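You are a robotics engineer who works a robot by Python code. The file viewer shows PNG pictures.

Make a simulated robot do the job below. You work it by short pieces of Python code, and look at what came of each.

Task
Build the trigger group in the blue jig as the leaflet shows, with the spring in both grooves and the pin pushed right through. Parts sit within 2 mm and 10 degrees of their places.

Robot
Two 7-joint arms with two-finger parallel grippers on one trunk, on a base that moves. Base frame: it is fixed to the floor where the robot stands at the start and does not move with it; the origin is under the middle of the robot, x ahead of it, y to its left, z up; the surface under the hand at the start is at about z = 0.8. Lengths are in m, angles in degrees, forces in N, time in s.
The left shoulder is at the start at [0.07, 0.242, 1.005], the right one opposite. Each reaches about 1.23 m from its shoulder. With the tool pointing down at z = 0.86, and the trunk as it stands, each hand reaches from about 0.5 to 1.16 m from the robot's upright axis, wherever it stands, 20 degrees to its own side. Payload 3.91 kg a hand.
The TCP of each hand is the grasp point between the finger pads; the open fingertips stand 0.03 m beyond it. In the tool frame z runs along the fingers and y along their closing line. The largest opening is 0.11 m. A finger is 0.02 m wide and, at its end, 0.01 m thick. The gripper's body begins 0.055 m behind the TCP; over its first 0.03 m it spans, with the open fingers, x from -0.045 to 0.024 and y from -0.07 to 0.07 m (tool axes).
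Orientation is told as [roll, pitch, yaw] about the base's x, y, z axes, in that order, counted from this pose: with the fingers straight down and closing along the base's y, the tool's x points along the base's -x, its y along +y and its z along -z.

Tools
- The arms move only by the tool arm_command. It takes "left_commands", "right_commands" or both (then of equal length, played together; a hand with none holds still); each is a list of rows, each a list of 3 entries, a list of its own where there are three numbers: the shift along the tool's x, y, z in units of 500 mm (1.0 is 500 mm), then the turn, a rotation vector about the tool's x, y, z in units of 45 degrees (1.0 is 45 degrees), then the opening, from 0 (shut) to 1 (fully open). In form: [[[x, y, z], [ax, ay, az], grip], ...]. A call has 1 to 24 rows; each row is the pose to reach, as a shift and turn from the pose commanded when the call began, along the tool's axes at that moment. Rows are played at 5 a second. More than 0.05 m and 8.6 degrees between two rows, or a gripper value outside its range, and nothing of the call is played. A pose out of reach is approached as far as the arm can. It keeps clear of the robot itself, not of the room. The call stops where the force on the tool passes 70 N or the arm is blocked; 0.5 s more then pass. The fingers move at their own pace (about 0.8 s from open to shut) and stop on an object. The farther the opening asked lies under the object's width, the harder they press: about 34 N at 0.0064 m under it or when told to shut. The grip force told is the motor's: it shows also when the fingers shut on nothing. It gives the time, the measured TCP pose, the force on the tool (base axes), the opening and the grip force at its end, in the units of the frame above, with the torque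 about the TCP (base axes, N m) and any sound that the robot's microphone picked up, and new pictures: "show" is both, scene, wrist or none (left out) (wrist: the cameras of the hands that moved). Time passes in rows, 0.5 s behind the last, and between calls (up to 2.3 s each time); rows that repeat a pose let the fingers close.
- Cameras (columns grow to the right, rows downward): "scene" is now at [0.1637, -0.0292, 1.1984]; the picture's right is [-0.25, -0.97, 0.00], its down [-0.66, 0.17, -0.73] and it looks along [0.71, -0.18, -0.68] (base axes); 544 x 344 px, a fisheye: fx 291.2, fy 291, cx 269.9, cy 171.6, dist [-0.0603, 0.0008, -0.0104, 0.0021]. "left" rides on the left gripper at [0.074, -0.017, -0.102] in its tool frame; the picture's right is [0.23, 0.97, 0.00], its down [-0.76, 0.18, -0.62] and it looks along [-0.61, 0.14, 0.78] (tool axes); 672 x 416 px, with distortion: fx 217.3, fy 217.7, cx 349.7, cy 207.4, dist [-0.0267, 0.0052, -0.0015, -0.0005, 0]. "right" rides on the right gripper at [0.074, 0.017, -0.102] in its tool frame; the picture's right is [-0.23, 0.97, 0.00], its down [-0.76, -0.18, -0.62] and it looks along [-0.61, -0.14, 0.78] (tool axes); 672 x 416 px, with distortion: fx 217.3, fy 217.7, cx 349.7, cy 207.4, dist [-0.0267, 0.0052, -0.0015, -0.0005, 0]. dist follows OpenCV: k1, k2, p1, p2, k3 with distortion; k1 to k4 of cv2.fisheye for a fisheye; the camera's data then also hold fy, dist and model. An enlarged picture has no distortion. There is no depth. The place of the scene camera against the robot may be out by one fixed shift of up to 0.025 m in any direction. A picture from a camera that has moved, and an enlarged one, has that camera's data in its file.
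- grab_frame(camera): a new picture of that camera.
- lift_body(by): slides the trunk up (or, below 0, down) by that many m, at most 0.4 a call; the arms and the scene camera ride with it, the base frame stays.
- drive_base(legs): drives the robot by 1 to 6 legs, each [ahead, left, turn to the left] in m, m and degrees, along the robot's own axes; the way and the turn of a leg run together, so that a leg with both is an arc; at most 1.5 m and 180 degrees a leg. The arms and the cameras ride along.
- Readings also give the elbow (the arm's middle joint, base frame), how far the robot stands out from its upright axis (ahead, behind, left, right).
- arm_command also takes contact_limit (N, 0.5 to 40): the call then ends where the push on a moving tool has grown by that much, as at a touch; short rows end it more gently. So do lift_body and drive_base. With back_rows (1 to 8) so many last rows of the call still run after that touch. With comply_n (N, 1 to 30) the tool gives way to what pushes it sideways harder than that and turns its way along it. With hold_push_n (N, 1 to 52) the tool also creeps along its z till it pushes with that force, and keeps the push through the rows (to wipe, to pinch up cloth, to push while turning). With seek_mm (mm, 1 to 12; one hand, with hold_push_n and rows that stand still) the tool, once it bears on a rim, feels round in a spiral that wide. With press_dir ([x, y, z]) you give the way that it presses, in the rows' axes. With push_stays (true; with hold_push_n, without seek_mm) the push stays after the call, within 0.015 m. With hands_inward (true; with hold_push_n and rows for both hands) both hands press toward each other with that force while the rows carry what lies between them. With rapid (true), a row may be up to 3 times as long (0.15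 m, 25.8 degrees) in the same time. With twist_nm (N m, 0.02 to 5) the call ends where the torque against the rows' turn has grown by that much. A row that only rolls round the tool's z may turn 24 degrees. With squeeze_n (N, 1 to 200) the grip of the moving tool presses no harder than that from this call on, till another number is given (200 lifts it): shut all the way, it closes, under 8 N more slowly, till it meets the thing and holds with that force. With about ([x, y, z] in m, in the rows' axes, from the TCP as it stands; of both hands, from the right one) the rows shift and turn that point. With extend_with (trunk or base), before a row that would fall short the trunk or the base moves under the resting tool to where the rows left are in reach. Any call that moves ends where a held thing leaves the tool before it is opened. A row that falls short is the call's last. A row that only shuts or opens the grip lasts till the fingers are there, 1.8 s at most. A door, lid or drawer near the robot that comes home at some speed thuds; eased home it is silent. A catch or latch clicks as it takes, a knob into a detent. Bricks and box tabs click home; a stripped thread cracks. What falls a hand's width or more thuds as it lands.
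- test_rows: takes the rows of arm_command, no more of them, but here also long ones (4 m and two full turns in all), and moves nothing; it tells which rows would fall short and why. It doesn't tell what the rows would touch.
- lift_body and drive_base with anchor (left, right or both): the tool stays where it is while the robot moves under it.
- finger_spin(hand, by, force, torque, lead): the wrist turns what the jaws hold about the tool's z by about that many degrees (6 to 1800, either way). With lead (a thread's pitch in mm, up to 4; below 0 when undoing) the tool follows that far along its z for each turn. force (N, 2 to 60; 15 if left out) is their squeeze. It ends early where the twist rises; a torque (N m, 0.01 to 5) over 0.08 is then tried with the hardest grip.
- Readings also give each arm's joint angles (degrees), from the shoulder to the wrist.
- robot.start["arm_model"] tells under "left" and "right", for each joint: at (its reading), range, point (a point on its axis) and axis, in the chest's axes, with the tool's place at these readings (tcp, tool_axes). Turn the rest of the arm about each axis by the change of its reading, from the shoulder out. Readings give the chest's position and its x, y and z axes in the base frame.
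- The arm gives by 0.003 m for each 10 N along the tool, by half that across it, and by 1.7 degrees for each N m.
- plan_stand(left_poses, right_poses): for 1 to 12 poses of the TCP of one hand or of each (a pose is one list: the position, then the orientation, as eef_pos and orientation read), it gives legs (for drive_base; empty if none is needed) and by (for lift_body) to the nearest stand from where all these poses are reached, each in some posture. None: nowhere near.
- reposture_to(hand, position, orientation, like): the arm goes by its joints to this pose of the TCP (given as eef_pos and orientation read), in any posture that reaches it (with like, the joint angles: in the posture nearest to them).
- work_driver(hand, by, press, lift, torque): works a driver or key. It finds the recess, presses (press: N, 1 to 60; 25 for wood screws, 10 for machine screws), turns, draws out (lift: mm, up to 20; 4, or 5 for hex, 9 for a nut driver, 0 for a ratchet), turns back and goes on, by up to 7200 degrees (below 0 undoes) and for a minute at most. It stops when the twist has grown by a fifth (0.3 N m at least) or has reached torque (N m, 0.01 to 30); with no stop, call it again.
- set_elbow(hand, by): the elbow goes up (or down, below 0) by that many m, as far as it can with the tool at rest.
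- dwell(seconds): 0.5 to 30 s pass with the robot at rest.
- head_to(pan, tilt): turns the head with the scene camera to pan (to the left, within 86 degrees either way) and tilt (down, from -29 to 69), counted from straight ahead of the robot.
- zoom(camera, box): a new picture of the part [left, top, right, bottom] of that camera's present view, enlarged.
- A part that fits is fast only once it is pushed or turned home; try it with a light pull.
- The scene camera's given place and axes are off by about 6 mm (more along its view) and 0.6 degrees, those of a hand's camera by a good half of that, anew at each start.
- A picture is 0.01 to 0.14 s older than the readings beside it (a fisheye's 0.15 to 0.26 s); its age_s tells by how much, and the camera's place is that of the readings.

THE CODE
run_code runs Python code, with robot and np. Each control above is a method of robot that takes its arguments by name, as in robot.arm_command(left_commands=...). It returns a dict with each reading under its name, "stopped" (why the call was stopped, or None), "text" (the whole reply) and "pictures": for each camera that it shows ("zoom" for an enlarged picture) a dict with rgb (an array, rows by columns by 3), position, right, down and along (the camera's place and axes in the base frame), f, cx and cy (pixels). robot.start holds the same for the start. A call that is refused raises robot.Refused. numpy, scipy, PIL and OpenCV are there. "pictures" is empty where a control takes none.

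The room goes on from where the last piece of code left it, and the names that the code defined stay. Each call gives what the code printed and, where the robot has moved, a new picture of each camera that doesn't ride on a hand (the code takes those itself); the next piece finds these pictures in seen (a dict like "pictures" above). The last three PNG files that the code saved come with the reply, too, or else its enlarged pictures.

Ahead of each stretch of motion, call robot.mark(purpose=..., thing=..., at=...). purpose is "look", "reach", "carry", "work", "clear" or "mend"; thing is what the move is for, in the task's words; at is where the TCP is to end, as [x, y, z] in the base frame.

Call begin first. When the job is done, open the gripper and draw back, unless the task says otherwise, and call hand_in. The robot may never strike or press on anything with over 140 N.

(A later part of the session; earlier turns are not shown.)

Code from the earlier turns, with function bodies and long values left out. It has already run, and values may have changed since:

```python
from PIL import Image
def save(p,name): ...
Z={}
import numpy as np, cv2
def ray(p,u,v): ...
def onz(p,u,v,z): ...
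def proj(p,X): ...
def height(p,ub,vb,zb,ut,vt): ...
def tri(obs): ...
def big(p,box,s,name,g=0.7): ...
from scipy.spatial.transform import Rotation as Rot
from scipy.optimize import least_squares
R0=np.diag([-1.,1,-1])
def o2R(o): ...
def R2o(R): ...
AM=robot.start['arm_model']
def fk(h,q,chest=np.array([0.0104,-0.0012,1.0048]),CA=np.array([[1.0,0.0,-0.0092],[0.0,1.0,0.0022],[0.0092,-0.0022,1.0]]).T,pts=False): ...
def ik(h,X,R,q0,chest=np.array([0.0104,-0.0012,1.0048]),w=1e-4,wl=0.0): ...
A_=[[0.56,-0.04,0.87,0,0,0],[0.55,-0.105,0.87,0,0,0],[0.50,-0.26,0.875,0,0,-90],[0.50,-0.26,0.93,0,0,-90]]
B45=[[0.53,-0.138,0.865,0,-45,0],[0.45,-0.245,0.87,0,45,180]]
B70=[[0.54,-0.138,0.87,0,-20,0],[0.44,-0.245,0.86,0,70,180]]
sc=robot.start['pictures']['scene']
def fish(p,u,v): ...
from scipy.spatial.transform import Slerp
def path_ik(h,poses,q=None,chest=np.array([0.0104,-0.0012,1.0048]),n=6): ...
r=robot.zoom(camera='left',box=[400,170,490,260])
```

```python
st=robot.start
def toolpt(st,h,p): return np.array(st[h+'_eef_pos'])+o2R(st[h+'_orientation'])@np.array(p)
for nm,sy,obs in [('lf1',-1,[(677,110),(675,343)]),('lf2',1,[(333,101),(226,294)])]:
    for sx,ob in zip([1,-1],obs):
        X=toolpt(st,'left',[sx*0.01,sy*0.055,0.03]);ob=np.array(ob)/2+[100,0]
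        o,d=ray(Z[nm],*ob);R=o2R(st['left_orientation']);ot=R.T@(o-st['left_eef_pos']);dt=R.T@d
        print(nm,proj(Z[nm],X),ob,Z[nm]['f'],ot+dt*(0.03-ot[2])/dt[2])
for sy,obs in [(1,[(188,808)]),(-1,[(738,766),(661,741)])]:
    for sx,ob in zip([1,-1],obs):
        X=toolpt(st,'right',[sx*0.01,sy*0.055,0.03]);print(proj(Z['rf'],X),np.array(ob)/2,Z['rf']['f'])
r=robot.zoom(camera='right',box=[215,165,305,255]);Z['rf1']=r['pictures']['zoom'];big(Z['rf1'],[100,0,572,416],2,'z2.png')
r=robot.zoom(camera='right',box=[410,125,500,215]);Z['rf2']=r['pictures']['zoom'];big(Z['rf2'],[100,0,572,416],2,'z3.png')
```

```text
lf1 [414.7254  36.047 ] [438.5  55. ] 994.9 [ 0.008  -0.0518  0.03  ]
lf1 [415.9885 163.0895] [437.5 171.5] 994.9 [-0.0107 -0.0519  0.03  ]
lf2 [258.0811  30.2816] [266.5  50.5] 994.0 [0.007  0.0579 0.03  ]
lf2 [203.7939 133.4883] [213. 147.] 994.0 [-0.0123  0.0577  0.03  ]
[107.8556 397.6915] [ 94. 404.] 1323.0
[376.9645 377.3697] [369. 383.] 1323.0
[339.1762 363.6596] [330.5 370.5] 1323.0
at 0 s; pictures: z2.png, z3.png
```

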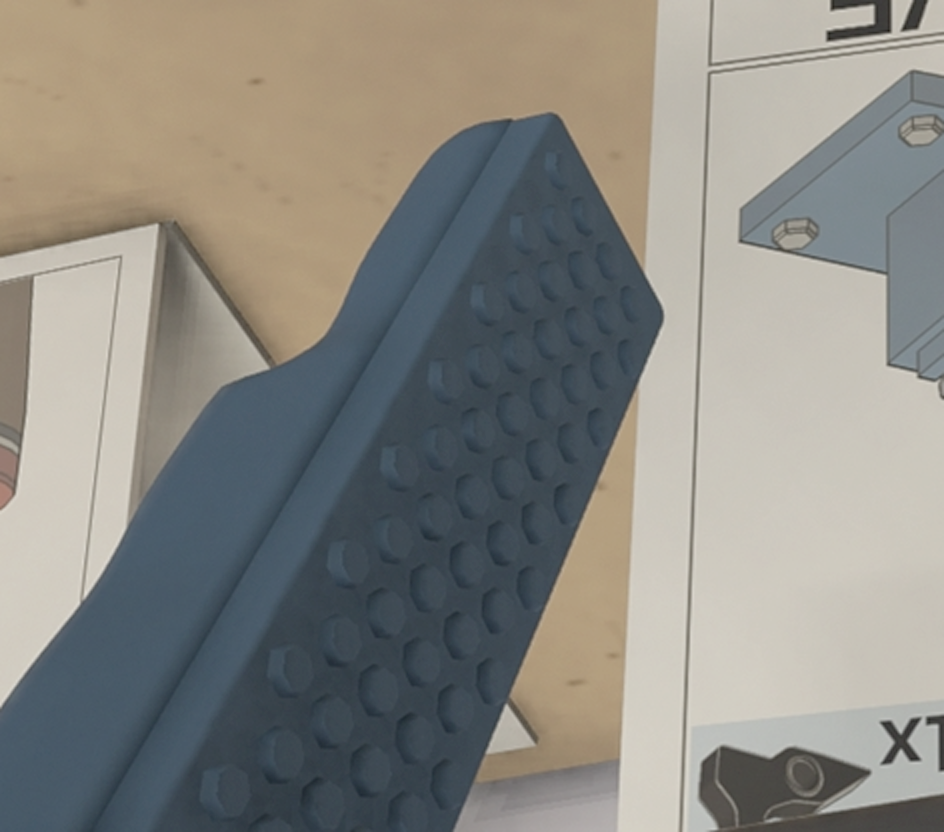

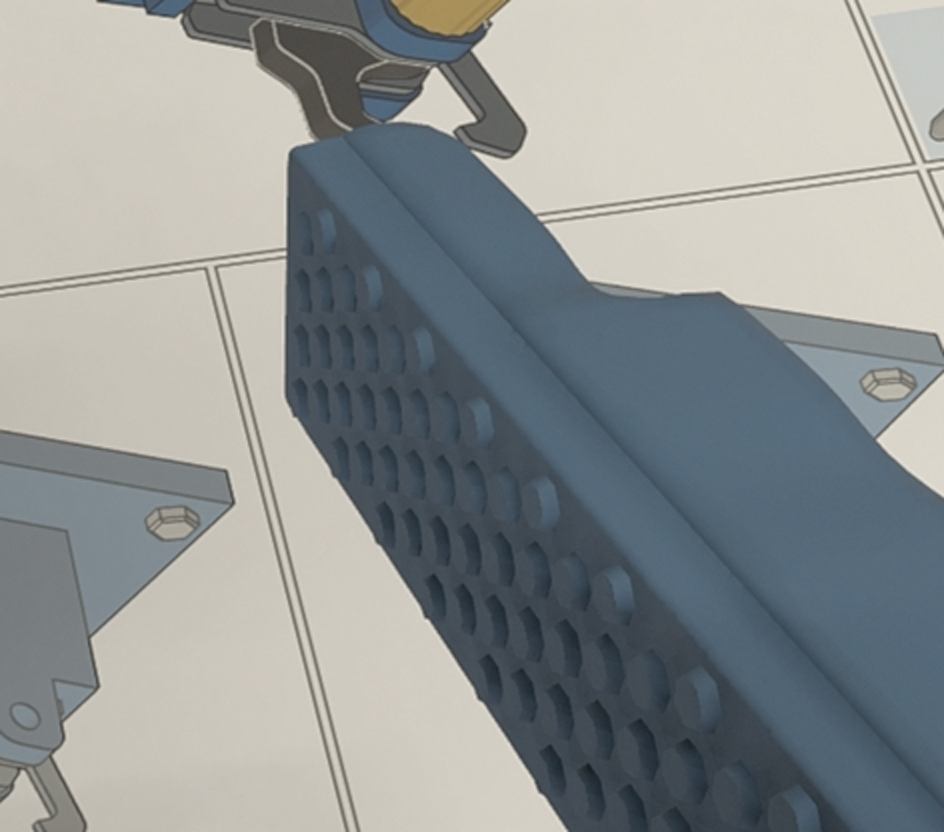

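```python
def avgzoom(cam,box,n=4):
    ps=[robot.zoom(camera=cam,box=box)['pictures']['zoom'] for i in range(n)]
    p=dict(ps[0]);p['rgb']=np.mean([q['rgb'] for q in ps],0).astype(np.uint8);return p
Z['p2']=avgzoom('scene',[290,28,336,84],1);big(Z['p2'],[80,10,420,480],2.5,'z1.png')
Z['p3']=avgzoom('scene',[330,28,372,80],1);big(Z['p3'],[100,20,440,490],2.5,'z2.png')
Z['p4']=avgzoom('scene',[368,28,408,82],1);big(Z['p4'],[100,60,440,500],2.5,'z3.png')
```

```text
at 0 s; pictures: z1.png, z2.png, z3.png
```

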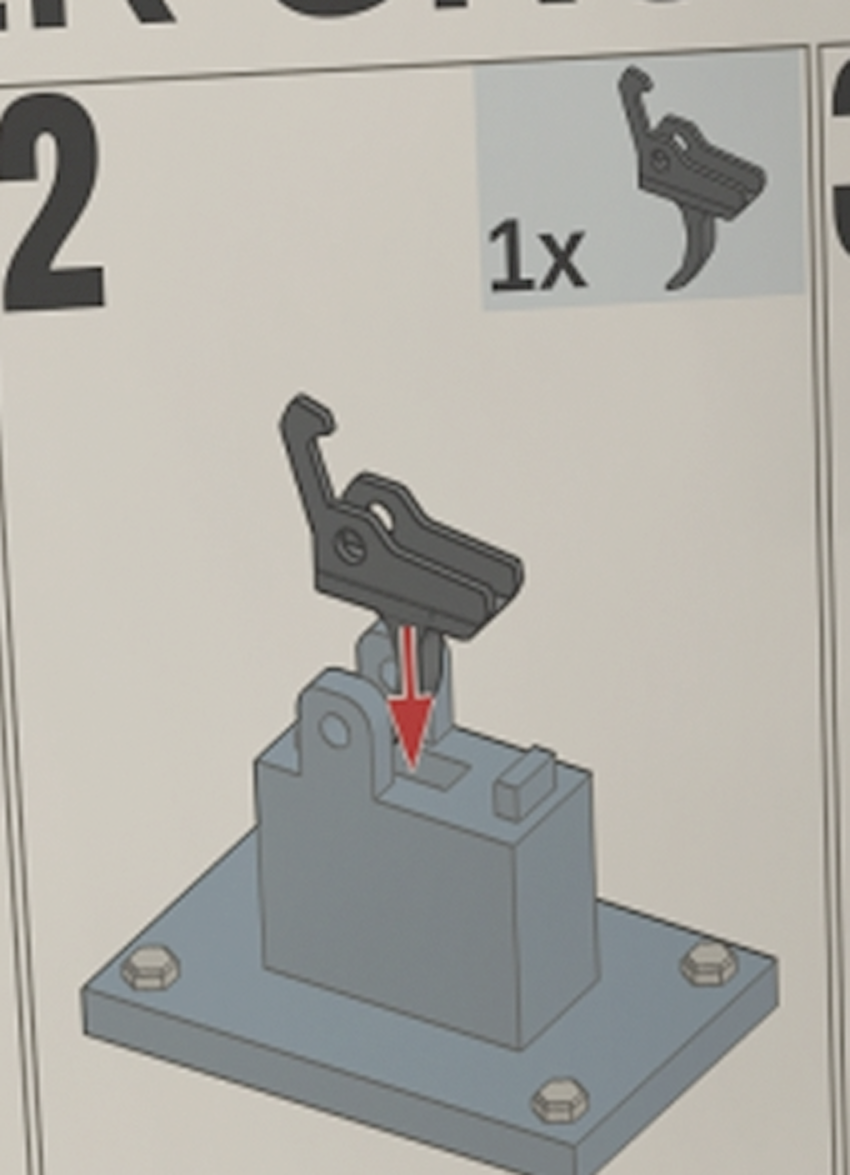

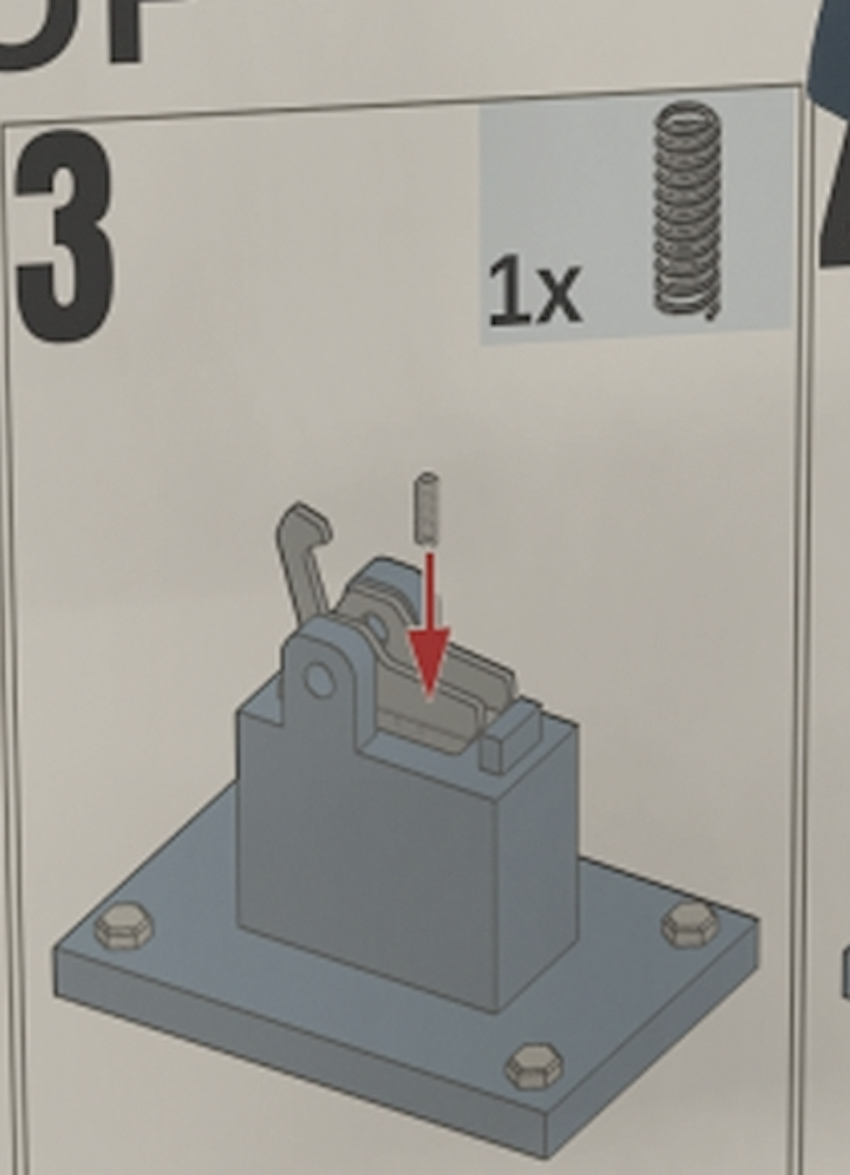

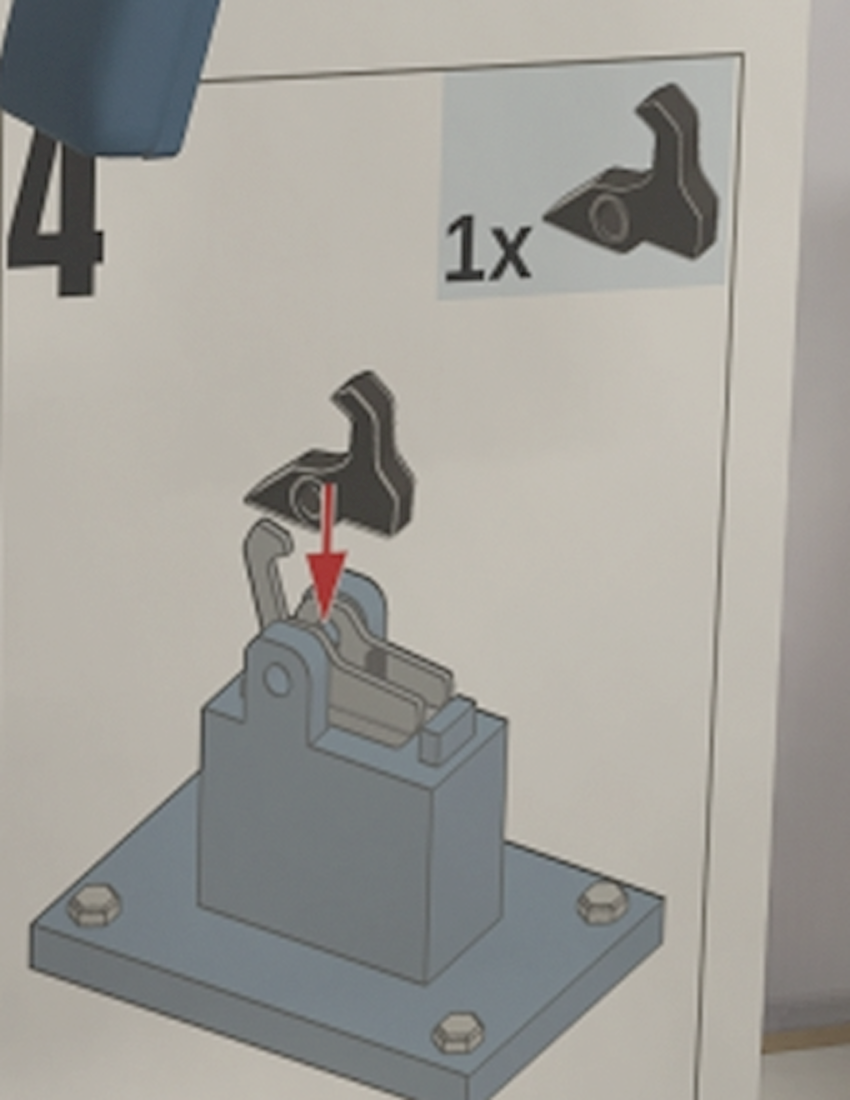

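```python
Lp=np.array([0.6387,-0.1049,0.8136]);Lu=np.array([0.7968,-0.1049,1.06])-Lp;Lu/=np.linalg.norm(Lu);Lr=np.array([0,-1.,0]);Ln=np.cross(Lr,Lu)
def onleaf(p,u,v):
    o,d=ray(p,u,v);X=o+d*((Lp-o)@Ln)/(d@Ln);return np.array([(X-Lp)@Lr,(X-Lp)@Lu])
H=32.5;T=7.2
JP=np.array([(-15.15,-11.55,0),(31.8,-11.55,0),(31.8,11.55,0),(-15.15,-11.55,-H),(31.8,-11.55,-H),(31.8,11.55,-H),(-36.6,-30,-H),(53.4,-30,-H),(53.4,30,-H),(-36.6,-30,-H-T)])
obs={'p2':([80,10],[(255,761),(514,844),(590,771),(264,968),(521,1051),(599,977),(82,988),(574,1144),(776,957),(86,1034)]),
'p3':([100,20],[(237,712),(497,798),(578,724),(240,926),(497,1013),(578,938),(54,947),(546,1110),(759,918),(56,996)]),
'p4':([100,60],[(203,707),(433,788),(507,717),(199,905),(427,985),(502,915),(31,923),(469,1074),(665,897),(31,968)])}
AF={}
for k,(off,pts) in obs.items():
    q=np.array([onleaf(Z[k],*(np.array(p)/2.5+off)) for p in pts])
    A=np.linalg.lstsq(np.c_[JP,np.ones(len(JP))],q,rcond=None)[0];AF[k]=A
    print(k,(np.c_[JP,np.ones(len(JP))]@A-q).std()*1000,A[:3].T*1000)
def sideview(k,w,name,u0=-20,u1=35,z0=-10,z1=60,s=15,A=None,p=None):
    A=AF[k] if A is None else A;p=Z[k] if p is None else p
    U,ZZ=np.meshgrid(np.arange(u0*s,u1*s)/s,z1-np.arange(0,(z1-z0)*s)/s)
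    q=np.stack([U,np.full_like(U,w),ZZ,np.ones_like(U)],-1)@A
    X=Lp+q[...,:1]*Lr+q[...,1:]*Lu-p['position']
    ww=X@p['along'];mx=p['cx']+p['f']*(X@p['right'])/ww;my=p['cy']+p['f']*(X@p['down'])/ww
    im=cv2.remap(p['rgb'],mx.astype(np.float32),my.astype(np.float32),cv2.INTER_CUBIC)
    im=(255*(im/255.)**0.6).astype(np.uint8);ov=im.copy()
    for u in range(u0,u1,5):
        cv2.line(ov,(int((u-u0)*s),0),(int((u-u0)*s),im.shape[0]),(255,255,0),1);cv2.putText(im,str(u),(int((u-u0)*s)+2,12),0,0.45,(255,0,0),1)
    for z in range(z0,z1,5):
        cv2.line(ov,(0,int((z1-z)*s)),(im.shape[1],int((z1-z)*s)),(255,255,0),1);cv2.putText(im,str(z),(2,int((z1-z)*s)-2),0,0.45,(255,0,0),1)
    Image.fromarray(cv2.addWeighted(im,0.7,ov,0.3,0)).save(name)
sideview('p2',-5.3,'z1.png',z0=-5,z1=70)
sideview('p3',0,'z2.png',z0=-5,z1=50)
sideview('p4',-2.8,'z3.png',z0=-5,z1=65)
```

```text
p2 0.09889643294815671 [[ 0.6685  0.4727  0.046 ]
 [-0.2683  0.3187  0.7262]]
p3 0.10141004649229919 [[ 0.7193  0.5176  0.0572]
 [-0.284   0.3358  0.7743]]
p4 0.10191246447981947 [[ 0.719   0.5184  0.0617]
 [-0.2838  0.3345  0.7673]]
at 0 s; pictures: z1.png, z2.png, z3.png
```

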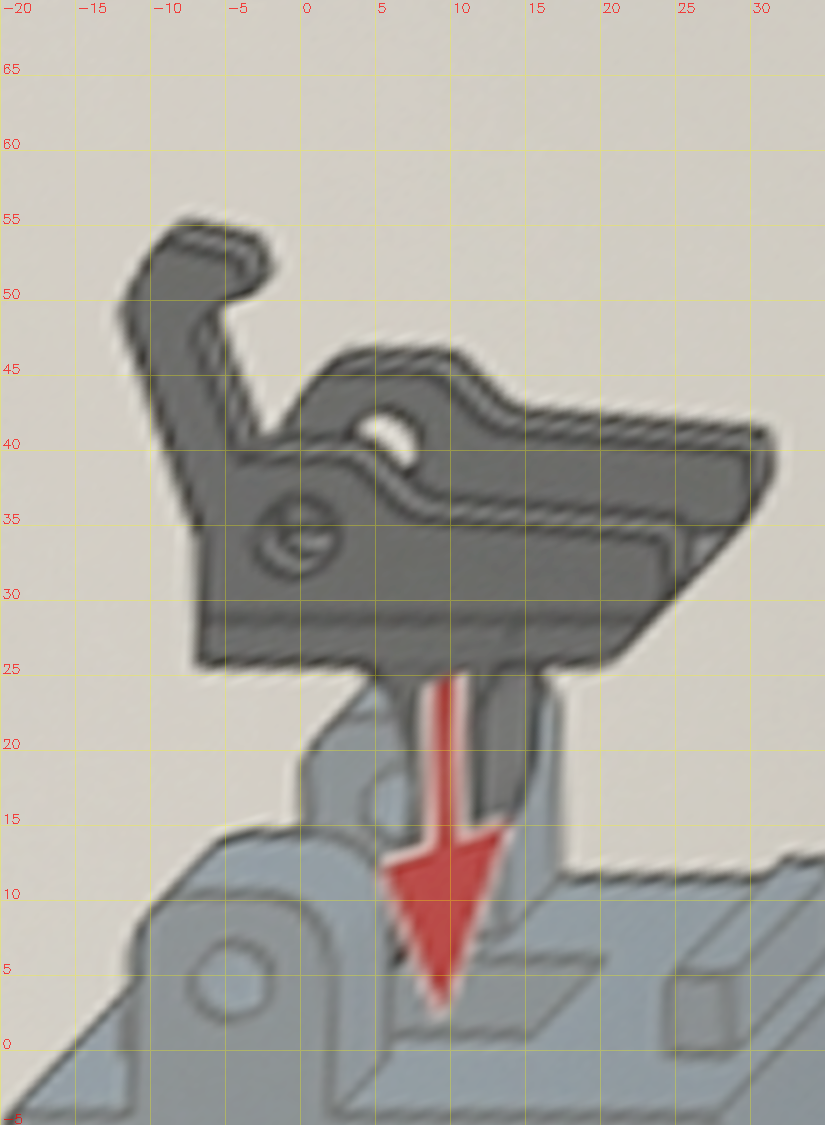

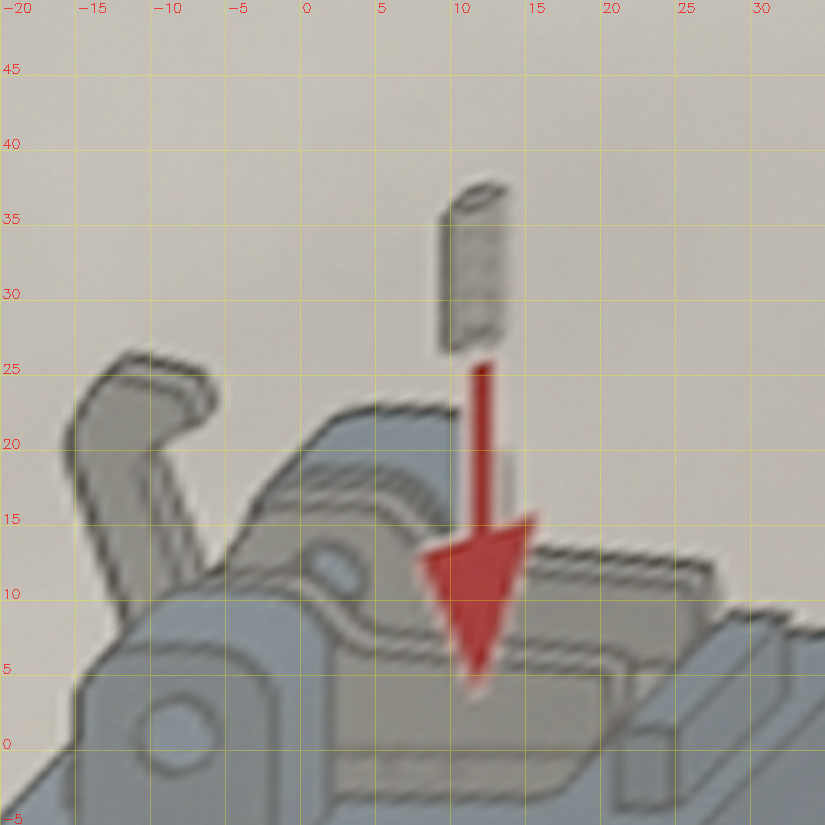

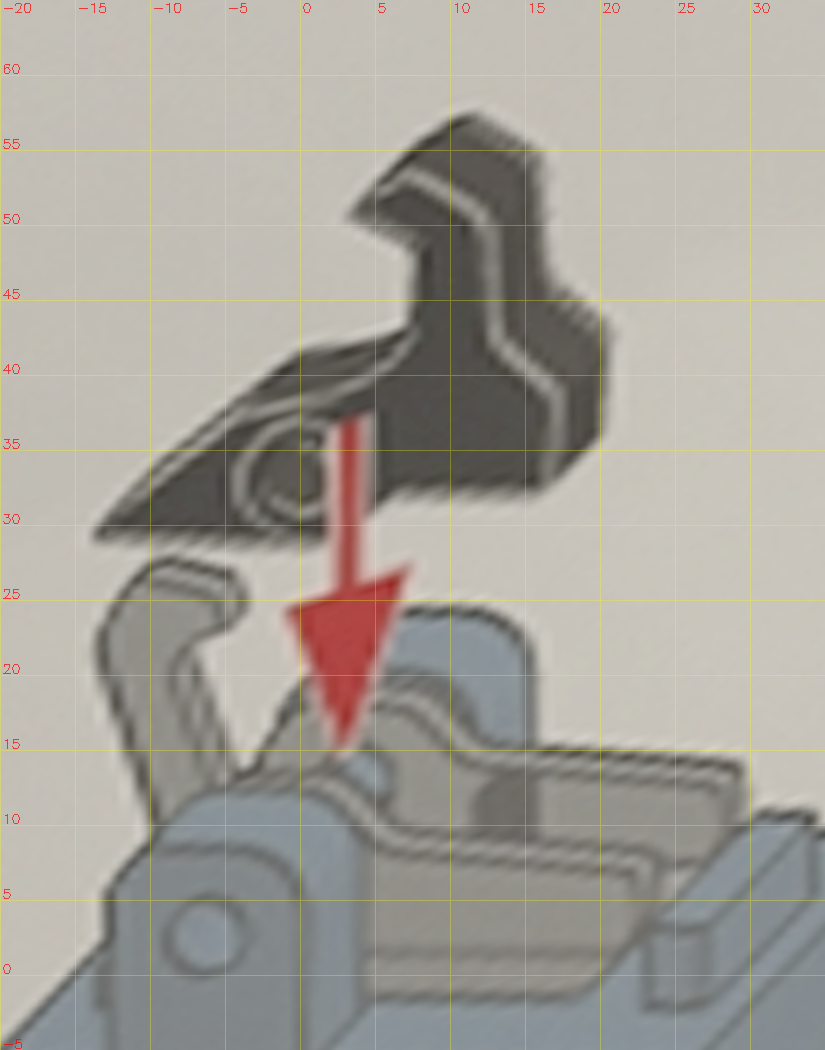

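```python
CMD={h:[np.array(robot.start[h+'_eef_pos']),o2R(robot.start[h+'_orientation']),1.0] for h in ['left','right']}
def mkrow(h,X,R,g,base=None):
    X0,Rc=(CMD[h][:2] if base is None else base)
    return [list(map(float,Rc.T@(np.array(X)-X0)/0.5)),list(map(float,Rot.from_matrix(Rc.T@R).as_rotvec()/np.radians(45))),float(g)]
def test(h,poses):
    rows=[mkrow(h,p[:3],o2R(p[3:]),1) for p in poses]
    return robot.test_rows(**{h+'_commands':rows})['text']
print(test('right',[[0.54,-0.28,0.95,0,0,0],[0.56,-0.04,0.93,0,0,0],[0.56,-0.04,0.87,0,0,0],[0.56,-0.04,0.93,0,0,0],[0.5,-0.26,0.94,0,0,-90],[0.5,-0.26,0.875,0,0,-90],[0.5,-0.26,0.92,0,0,-90],[0.55,-0.105,0.9,0,0,0],[0.55,-0.105,0.865,0,0,0],[0.5,-0.26,0.92,0,0,-90],[0.5,-0.26,0.875,0,0,-90]]))
def scan(h,p,chest=np.array([0.0104,-0.0012,1.0048]),q0=None):
    rg=np.array(AM[h]['range'],float);out=[];rs=np.random.RandomState(0)
    for i in range(25):
        q=rs.uniform(rg[:,0],rg[:,1]);q,e,m=ik(h,np.array(p[:3]),o2R(p[3:]),q,chest,w=1e-5)
        if e<2e-3: out.append((fk(h,q,chest,pts=True)[2][3],q,m))
    for e,q,m in sorted(out,key=lambda t:t[0][2]): print('  elbow',e.round(2),q.round(),round(m))
for p in [A_[0],A_[2]]:
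    print(p);scan('right',p)
```

```text
every row is in reach
[0.56, -0.04, 0.87, 0, 0, 0]
  elbow [ 0.53 -0.49  0.85] [ 69.  31. -61. 127. -94. 115. -90.] 0
  elbow [ 0.53 -0.49  0.85] [  69.   31.  -61.  127.   86. -115.   90.] 0
  elbow [ 0.53 -0.49  0.85] [  69.   31.  -61.  127.   86. -115.   90.] 0
  elbow [ 0.53 -0.52  0.91] [ 76.  34. -68. 127. -91. 108. -89.] 7
  elbow [ 0.52 -0.54  1.05] [ 96.  37. -89. 127. -84.  90. -90.] 17
  elbow [ 0.51 -0.54  1.11] [105.  37. -99. 127.  99. -83.  89.] 17
  elbow [ 0.51 -0.53  1.16] [ 111.   36. -105.  127.  -78.   78.  -92.] 17
  elbow [ 0.5  -0.52  1.18] [-66. 145.  71. 127. 103. -75.  87.] 0
  elbow [ 0.49 -0.51  1.22] [-61. 147.  65. 127. 106. -70.  86.] 0
  elbow [ 0.49 -0.51  1.22] [-61. 147.  65. 127. 106. -70.  86.] 0
  elbow [ 0.49 -0.51  1.22] [-61. 147.  65. 127. -74.  70. -94.] 0
  elbow [ 0.38 -0.31  1.44] [ 148.   10. -147.  127.  -43.   37. -119.] 0
[0.5, -0.26, 0.875, 0, 0, -90]
  elbow [ 0.34 -0.69  0.85] [ 56.  58. -42. 139. -88. 115. -16.] 0
  elbow [ 0.34 -0.69  0.85] [ 56.  58. -42. 139. -88. 115. -16.] 0
  elbow [ 0.34 -0.69  0.85] [  56.   58.  -42.  139.   92. -115.  164.] 0
  elbow [ 0.34 -0.69  0.85] [  56.   58.  -42.  139.   92. -115.  164.] 0
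  elbow [ 0.34 -0.69  0.85] [  56.   58.  -42.  139.   92. -115.  164.] 0
  elbow [ 0.34 -0.7   0.88] [ 60.  60. -47. 139. -87. 112. -16.] 3
  elbow [ 0.32 -0.72  0.99] [ 83.  66. -74. 139. -84.  99. -17.] 5
  elbow [ 0.31 -0.72  1.06] [104.  67. -97. 139. -82.  90. -18.] 5
  elbow [ 0.31 -0.72  1.07] [106.  67. -99. 139. -82.  89. -18.] 5
  elbow [ 0.31 -0.72  1.1 ] [-66. 114.  72. 139.  99. -85. 161.] 0
at 0 s; pictures: scene
```

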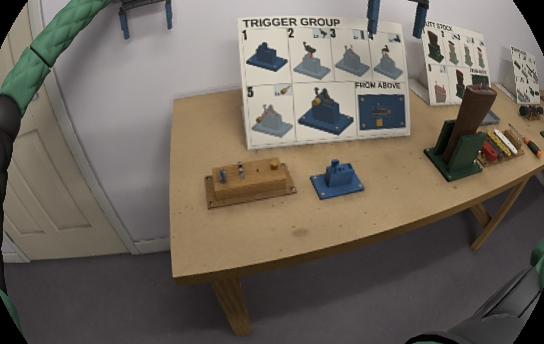

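```python
import pickle
from scipy.interpolate import CubicSpline, PchipInterpolator
S=dict(robot.start);GR={'left':1.0,'right':1.0}
def upd(r):
    for k,v in r.items():
        if k not in('pictures',): S[k]=v
    return r
def pose(h): return np.array(S[h+'_eef_pos'],float),o2R(S[h+'_orientation'])
def rep(h='left'):
    print('t',S['time'],'stop',S['stopped'],'pos',S[h+'_eef_pos'],'ori',S[h+'_orientation'],'F',S[h+'_contact_force'],'T',S[h+'_ft_torque'],'w',S[h+'_gripper_width'],'gf',S[h+'_grip_force'],'q',S[h+'_joint angles'])
    for l in S['text'].split('\n'):
        if not any(l.startswith(k) for k in ('left_','right_','time','trunk','robot x','stands','chest','head')): print('  |',l)
def plan(h,wps,g=None,v=0.035,w=6.5,nmin=3,gspan=(0,1)):
    X0,Rc=pose(h);P=[X0];Rs=[Rc]
    for p in wps:
        P.append(np.array(p[0],float));Rs.append(Rs[-1] if p[1] is None else (o2R(p[1]) if np.ndim(p[1])==1 else p[1]))
    P=np.array(P);rv=np.array([Rot.from_matrix(R@Rc.T).as_rotvec() for R in Rs])
    seg=np.maximum(np.maximum(np.linalg.norm(np.diff(P,axis=0),axis=1)/v,np.degrees(np.linalg.norm(np.diff(rv,axis=0),axis=1))/w),1e-3)
    s=np.r_[0,np.cumsum(seg)];f=PchipInterpolator(s,np.c_[P,rv])
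    n=max(nmin,int(np.ceil(s[-1]*1.15)))
    while True:
        t=np.linspace(0,1,n+1);e=t-0.5*np.sin(2*np.pi*t)/(2*np.pi) if n>3 else t
        Y=f(e*s[-1]);RR=Rot.from_rotvec(Y[:,3:])
        if np.linalg.norm(np.diff(Y[:,:3],axis=0),axis=1).max()<0.048 and np.degrees((RR[1:]*RR[:-1].inv()).magnitude()).max()<8.3: break
        n+=1
    g0=GR[h];g1=g0 if g is None else g
    rows=[mkrow(h,Y[i,:3],RR[i].as_matrix()@Rc,g0+(g1-g0)*np.clip((t[i]-gspan[0])/(gspan[1]-gspan[0]),0,1),base=(X0,Rc)) for i in range(1,n+1)]
    return rows,g1
def go(h,wps,g=None,v=0.035,w=6.5,nmin=3,gspan=(0,1),**kw):
    rows,g1=plan(h,wps,g,v,w,nmin,gspan)
    assert len(rows)<=24,len(rows)
    r=upd(robot.arm_command(**{h+'_commands':rows},**kw));GR[h]=g1;rep(h);return r
def distpx(p,X):
    d=np.array(X)-p['position'];c=np.array([d@p['right'],d@p['down'],d@p['along']])
    K=np.array([[p['f'],0,p['cx']],[0,p['fy'],p['cy']],[0,0,1]])
    if 'fish' in p['model']: return cv2.fisheye.projectPoints(c.reshape(1,1,3),np.zeros(3),np.zeros(3),K,np.array(p['dist'])[:4])[0].ravel()
    return cv2.projectPoints(c.reshape(1,3),np.zeros(3),np.zeros(3),K,np.array(p['dist']))[0].ravel()
FULL={}
def full(cam,key=None):
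    p=robot.grab_frame(camera=cam)['pictures'][cam];FULL[cam]=p
    if key: Z[key]=tag(p,cam)
    return p
def tag(p,cam):
    p['cam']=cam;p['S']={k:v for k,v in S.items() if k not in('text','arm_model','pictures')};return p
def shot(cam,X,key,zoom=6):
    p=FULL[cam];c=distpx(p,X);Hh,W=p['rgb'].shape[:2]
    hw,hh=(W/zoom/2*0.9,Hh/zoom/2*0.9) if cam!='scene' else (544/zoom/2*0.8,544/zoom/2*0.8)
    c=np.clip(c,[hw,hh],[W-hw,Hh-hh])
    r=robot.zoom(camera=cam,box=[int(round(x)) for x in (c[0]-hw,c[1]-hh,c[0]+hw,c[1]+hh)])
    Z[key]=tag(r['pictures']['zoom'],cam);return Z[key]
def show(key,name,s=2,box=None,g=0.7):
    p=Z[key];Hh,W=p['rgb'].shape[:2];big(p,box or [0,0,W,Hh],s,name,g)
robot.mark(purpose='reach',thing='trigger',at=[0.565,-0.04,0.875])
go('left',[([0.572,-0.035,0.965],[0,0,0])],g=0.26,v=0.04)
full('left','L1');full('scene','S1')
shot('left',[0.55,-0.055,0.84],'L1a');shot('left',[0.55,-0.12,0.84],'L1b');shot('left',toolpt(S,'left',[0,0,0.03]),'L1f')
save(Z['L1'],'z1.png');show('L1a','z2.png');show('L1b','z3.png');print(Z['L1a']['f'])
```

```text
t 3.5 stop None pos [0.5694, -0.0318, 0.9675] ori [0.2, -0.1, -0.1] F [-0.3, 0.4, 0.4] T [0.01, -0.02, -0.02] w 0.0289 gf 0.1 q [100.8, 28.3, -82.6, 120.5, 103.9, -95.9, 93.3]
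  | left joints allow a turn about the tool's z of: [260.0, -80.0]
1432.1
at 4 s; pictures: scene, z1.png, z2.png, z3.png
```

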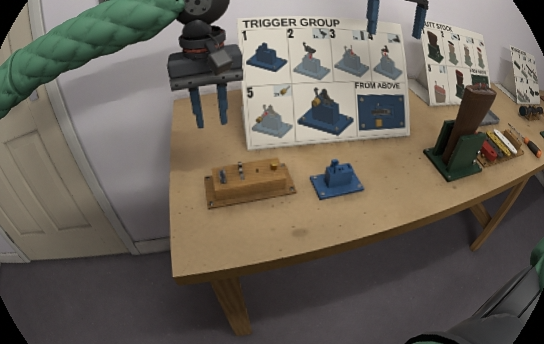

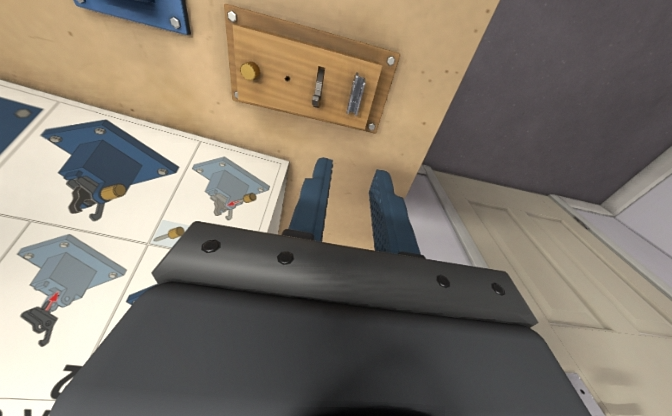

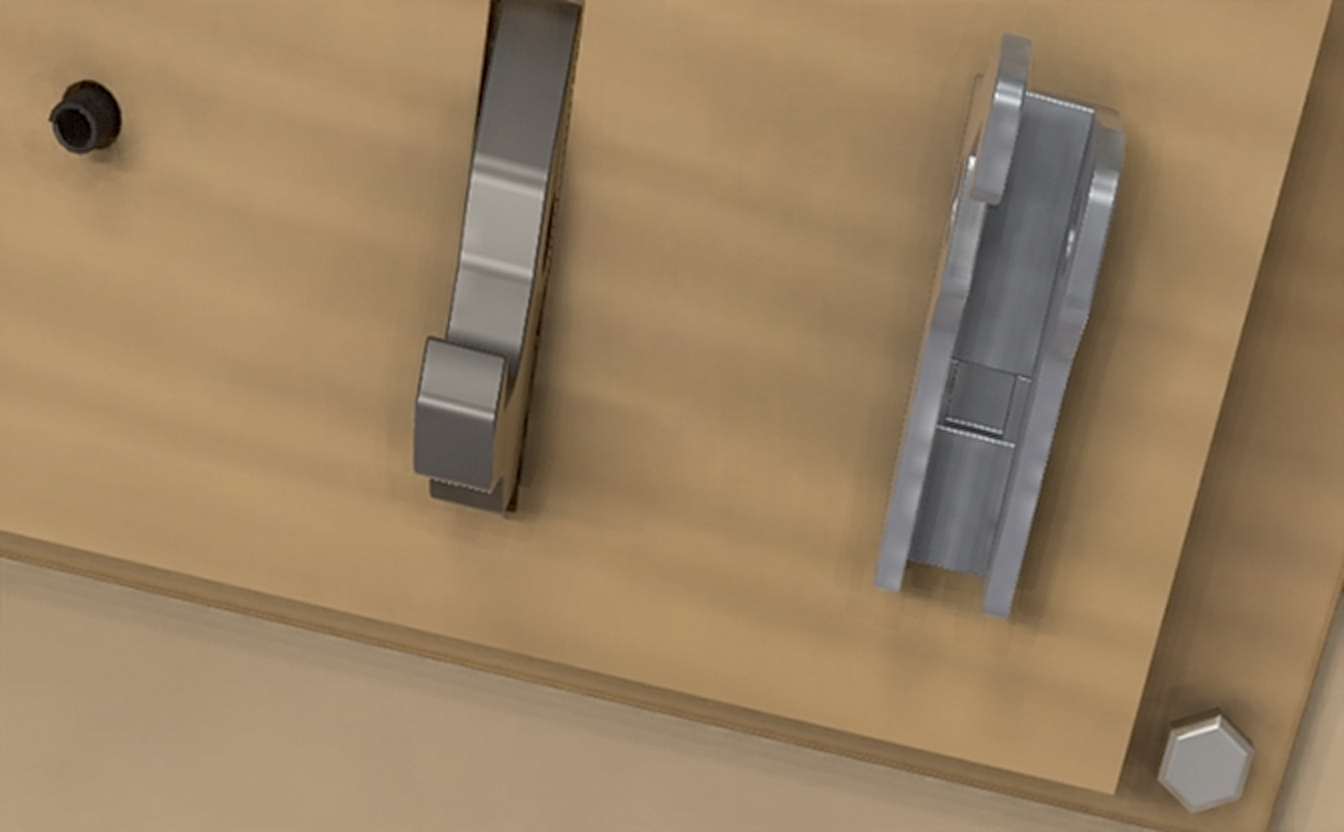

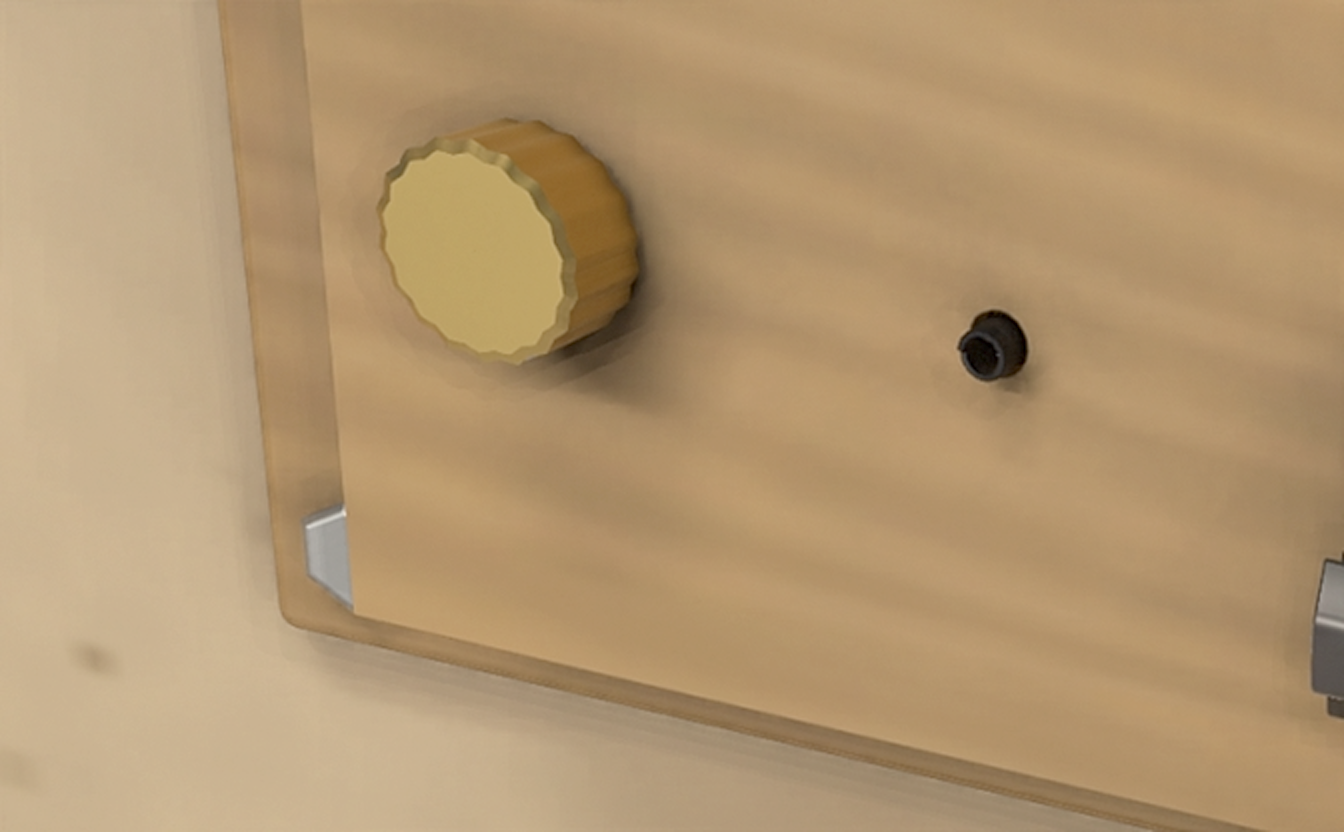

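```python
shot('left',[0.525,-0.04,0.835],'L1c');shot('left',[0.525,-0.135,0.835],'L1d');shot('left',[0.53,-0.22,0.81],'L1e')
shot('scene',toolpt(S,'left',[0,0,0.015]),'S1f');shot('scene',[0.55,-0.055,0.835],'S1a');shot('scene',[0.55,-0.125,0.835],'S1b');shot('scene',[0.505,-0.25,0.835],'S1c')
show('L1c','z1.png');show('L1d','z2.png');show('L1f','z3.png')
```

```text
at 4 s; pictures: z1.png, z2.png, z3.png
```

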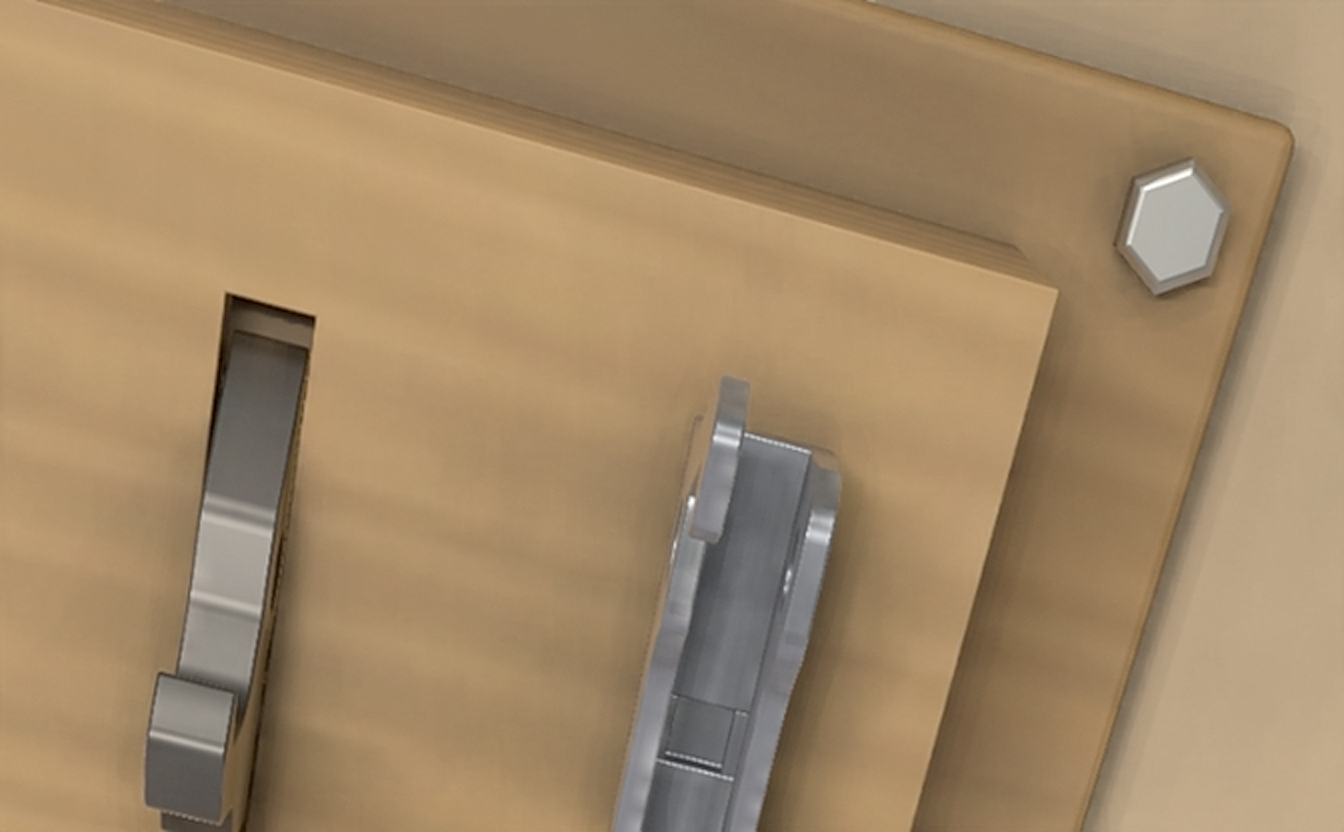

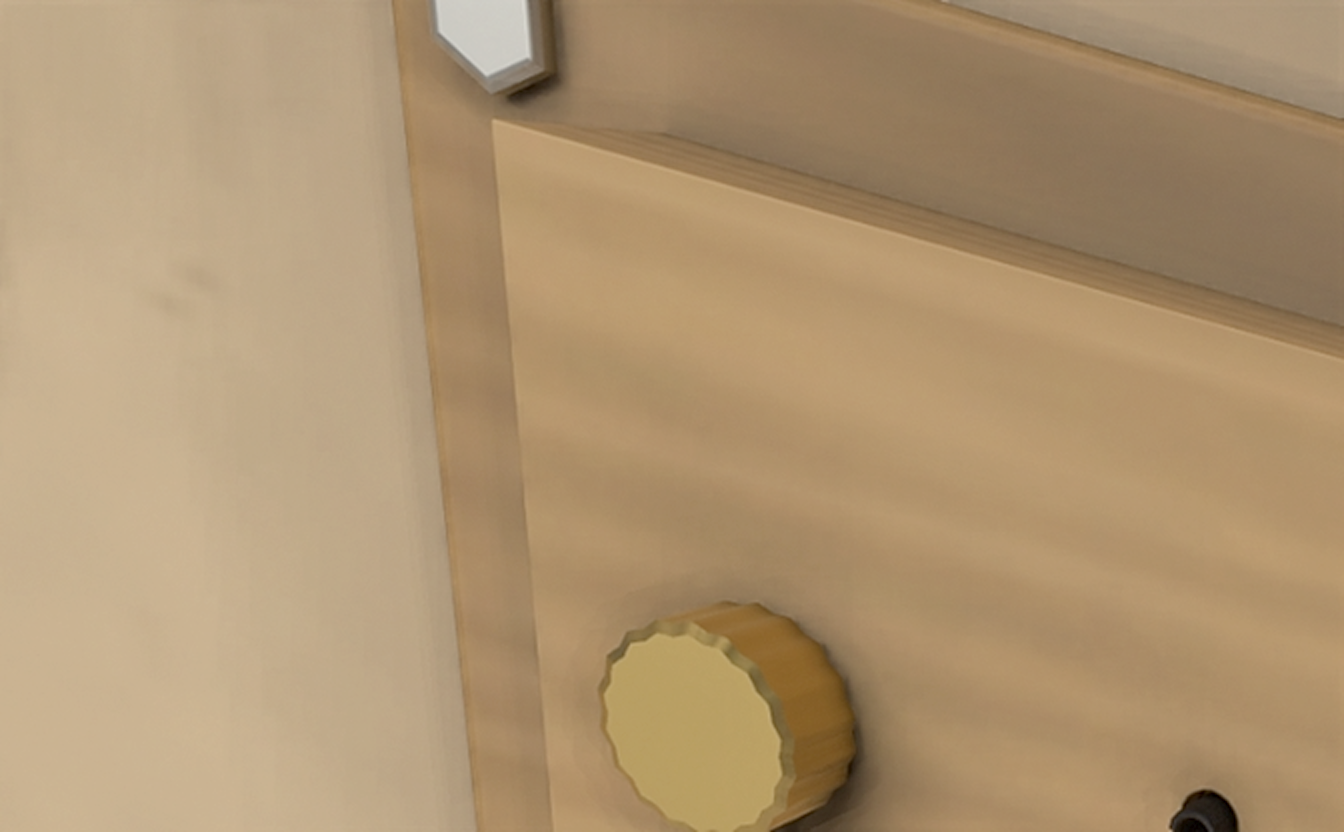

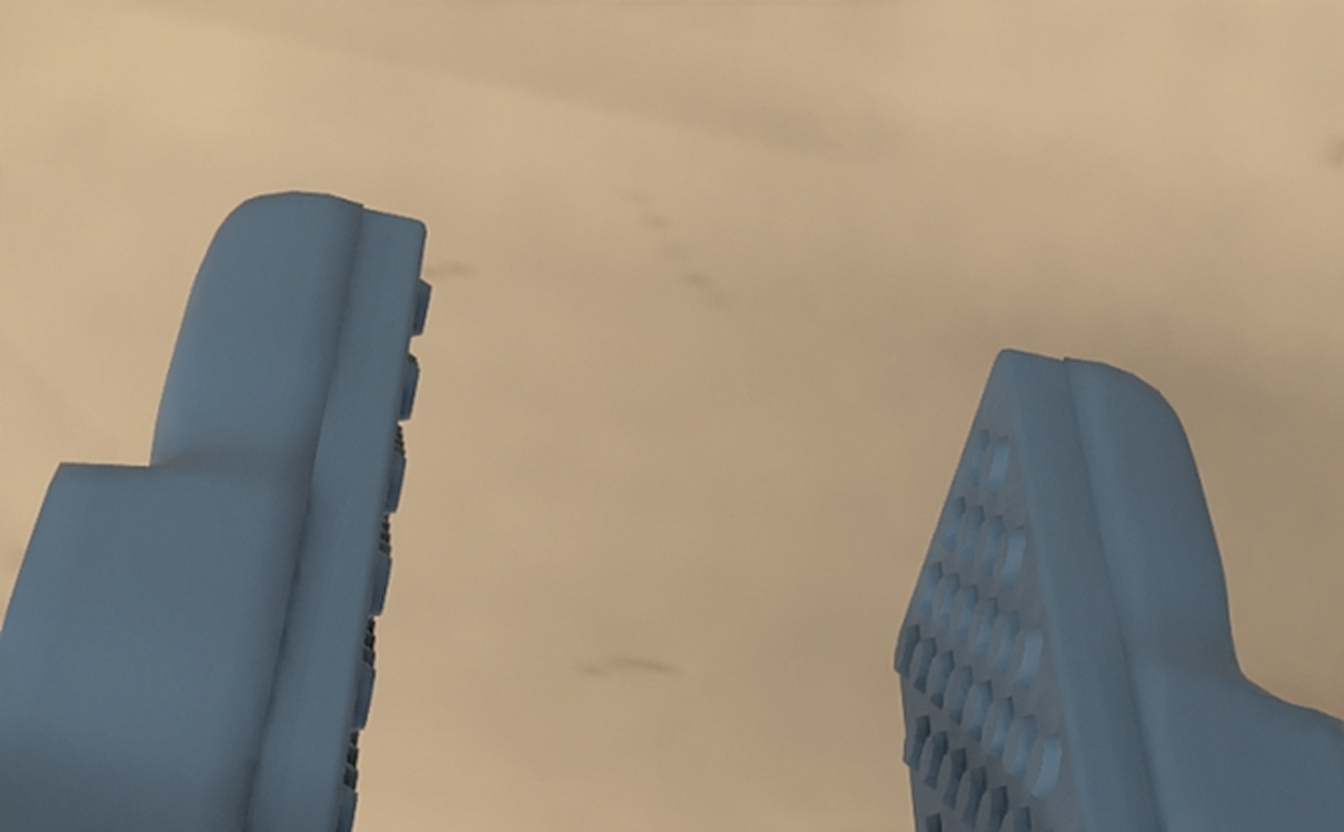

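```python
show('S1f','z1.png');show('S1a','z2.png');show('S1b','z3.png')
for k in ['S1f','S1a','S1b','L1a','L1f']: print(k,{a:b for a,b in Z[k].items() if a not in('rgb','S')})
```

```text
S1f {'position': array([ 0.1622, -0.0295,  1.1992]), 'right': array([-0.251 , -0.968 , -0.0003]), 'down': array([-0.6598,  0.1713, -0.7317]), 'along': array([ 0.7083, -0.1834, -0.6816]), 'f': 1956.0, 'cx': 718.9, 'cy': 667.4, 'age_s': 0.242, 'cam': 'scene'}
S1a {'position': array([ 0.1622, -0.0295,  1.1992]), 'right': array([-0.251 , -0.968 , -0.0003]), 'down': array([-0.6598,  0.1713, -0.7317]), 'along': array([ 0.7083, -0.1834, -0.6816]), 'f': 2029.4, 'cx': 559.3, 'cy': 247.0, 'age_s': 0.242, 'cam': 'scene'}
S1b {'position': array([ 0.1622, -0.0295,  1.1992]), 'right': array([-0.251 , -0.968 , -0.0003]), 'down': array([-0.6598,  0.1713, -0.7317]), 'along': array([ 0.7083, -0.1834, -0.6816]), 'f': 2029.4, 'cx': 288.8, 'cy': 293.7, 'age_s': 0.242, 'cam': 'scene'}
L1a {'position': array([ 0.4958, -0.0503,  1.0675]), 'right': array([-0.2265,  0.974 ,  0.0021]), 'down': array([0.7582, 0.1748, 0.6282]), 'along': array([ 0.6115,  0.1439, -0.778 ]), 'f': 1432.1, 'cx': 456.9, 'cy': 912.2, 'age_s': 0.127, 'cam': 'left'}
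L1f {'position': array([ 0.4958, -0.0503,  1.0675]), 'right': array([-0.2265,  0.974 ,  0.0021]), 'down': array([0.7582, 0.1748, 0.6282]), 'along': array([ 0.6115,  0.1439, -0.778 ]), 'f': 1432.9, 'cx': 323.6, 'cy': 425.0, 'age_s': 0.127, 'cam': 'left'}
at 4 s; pictures: z1.png, z2.png, z3.png
```

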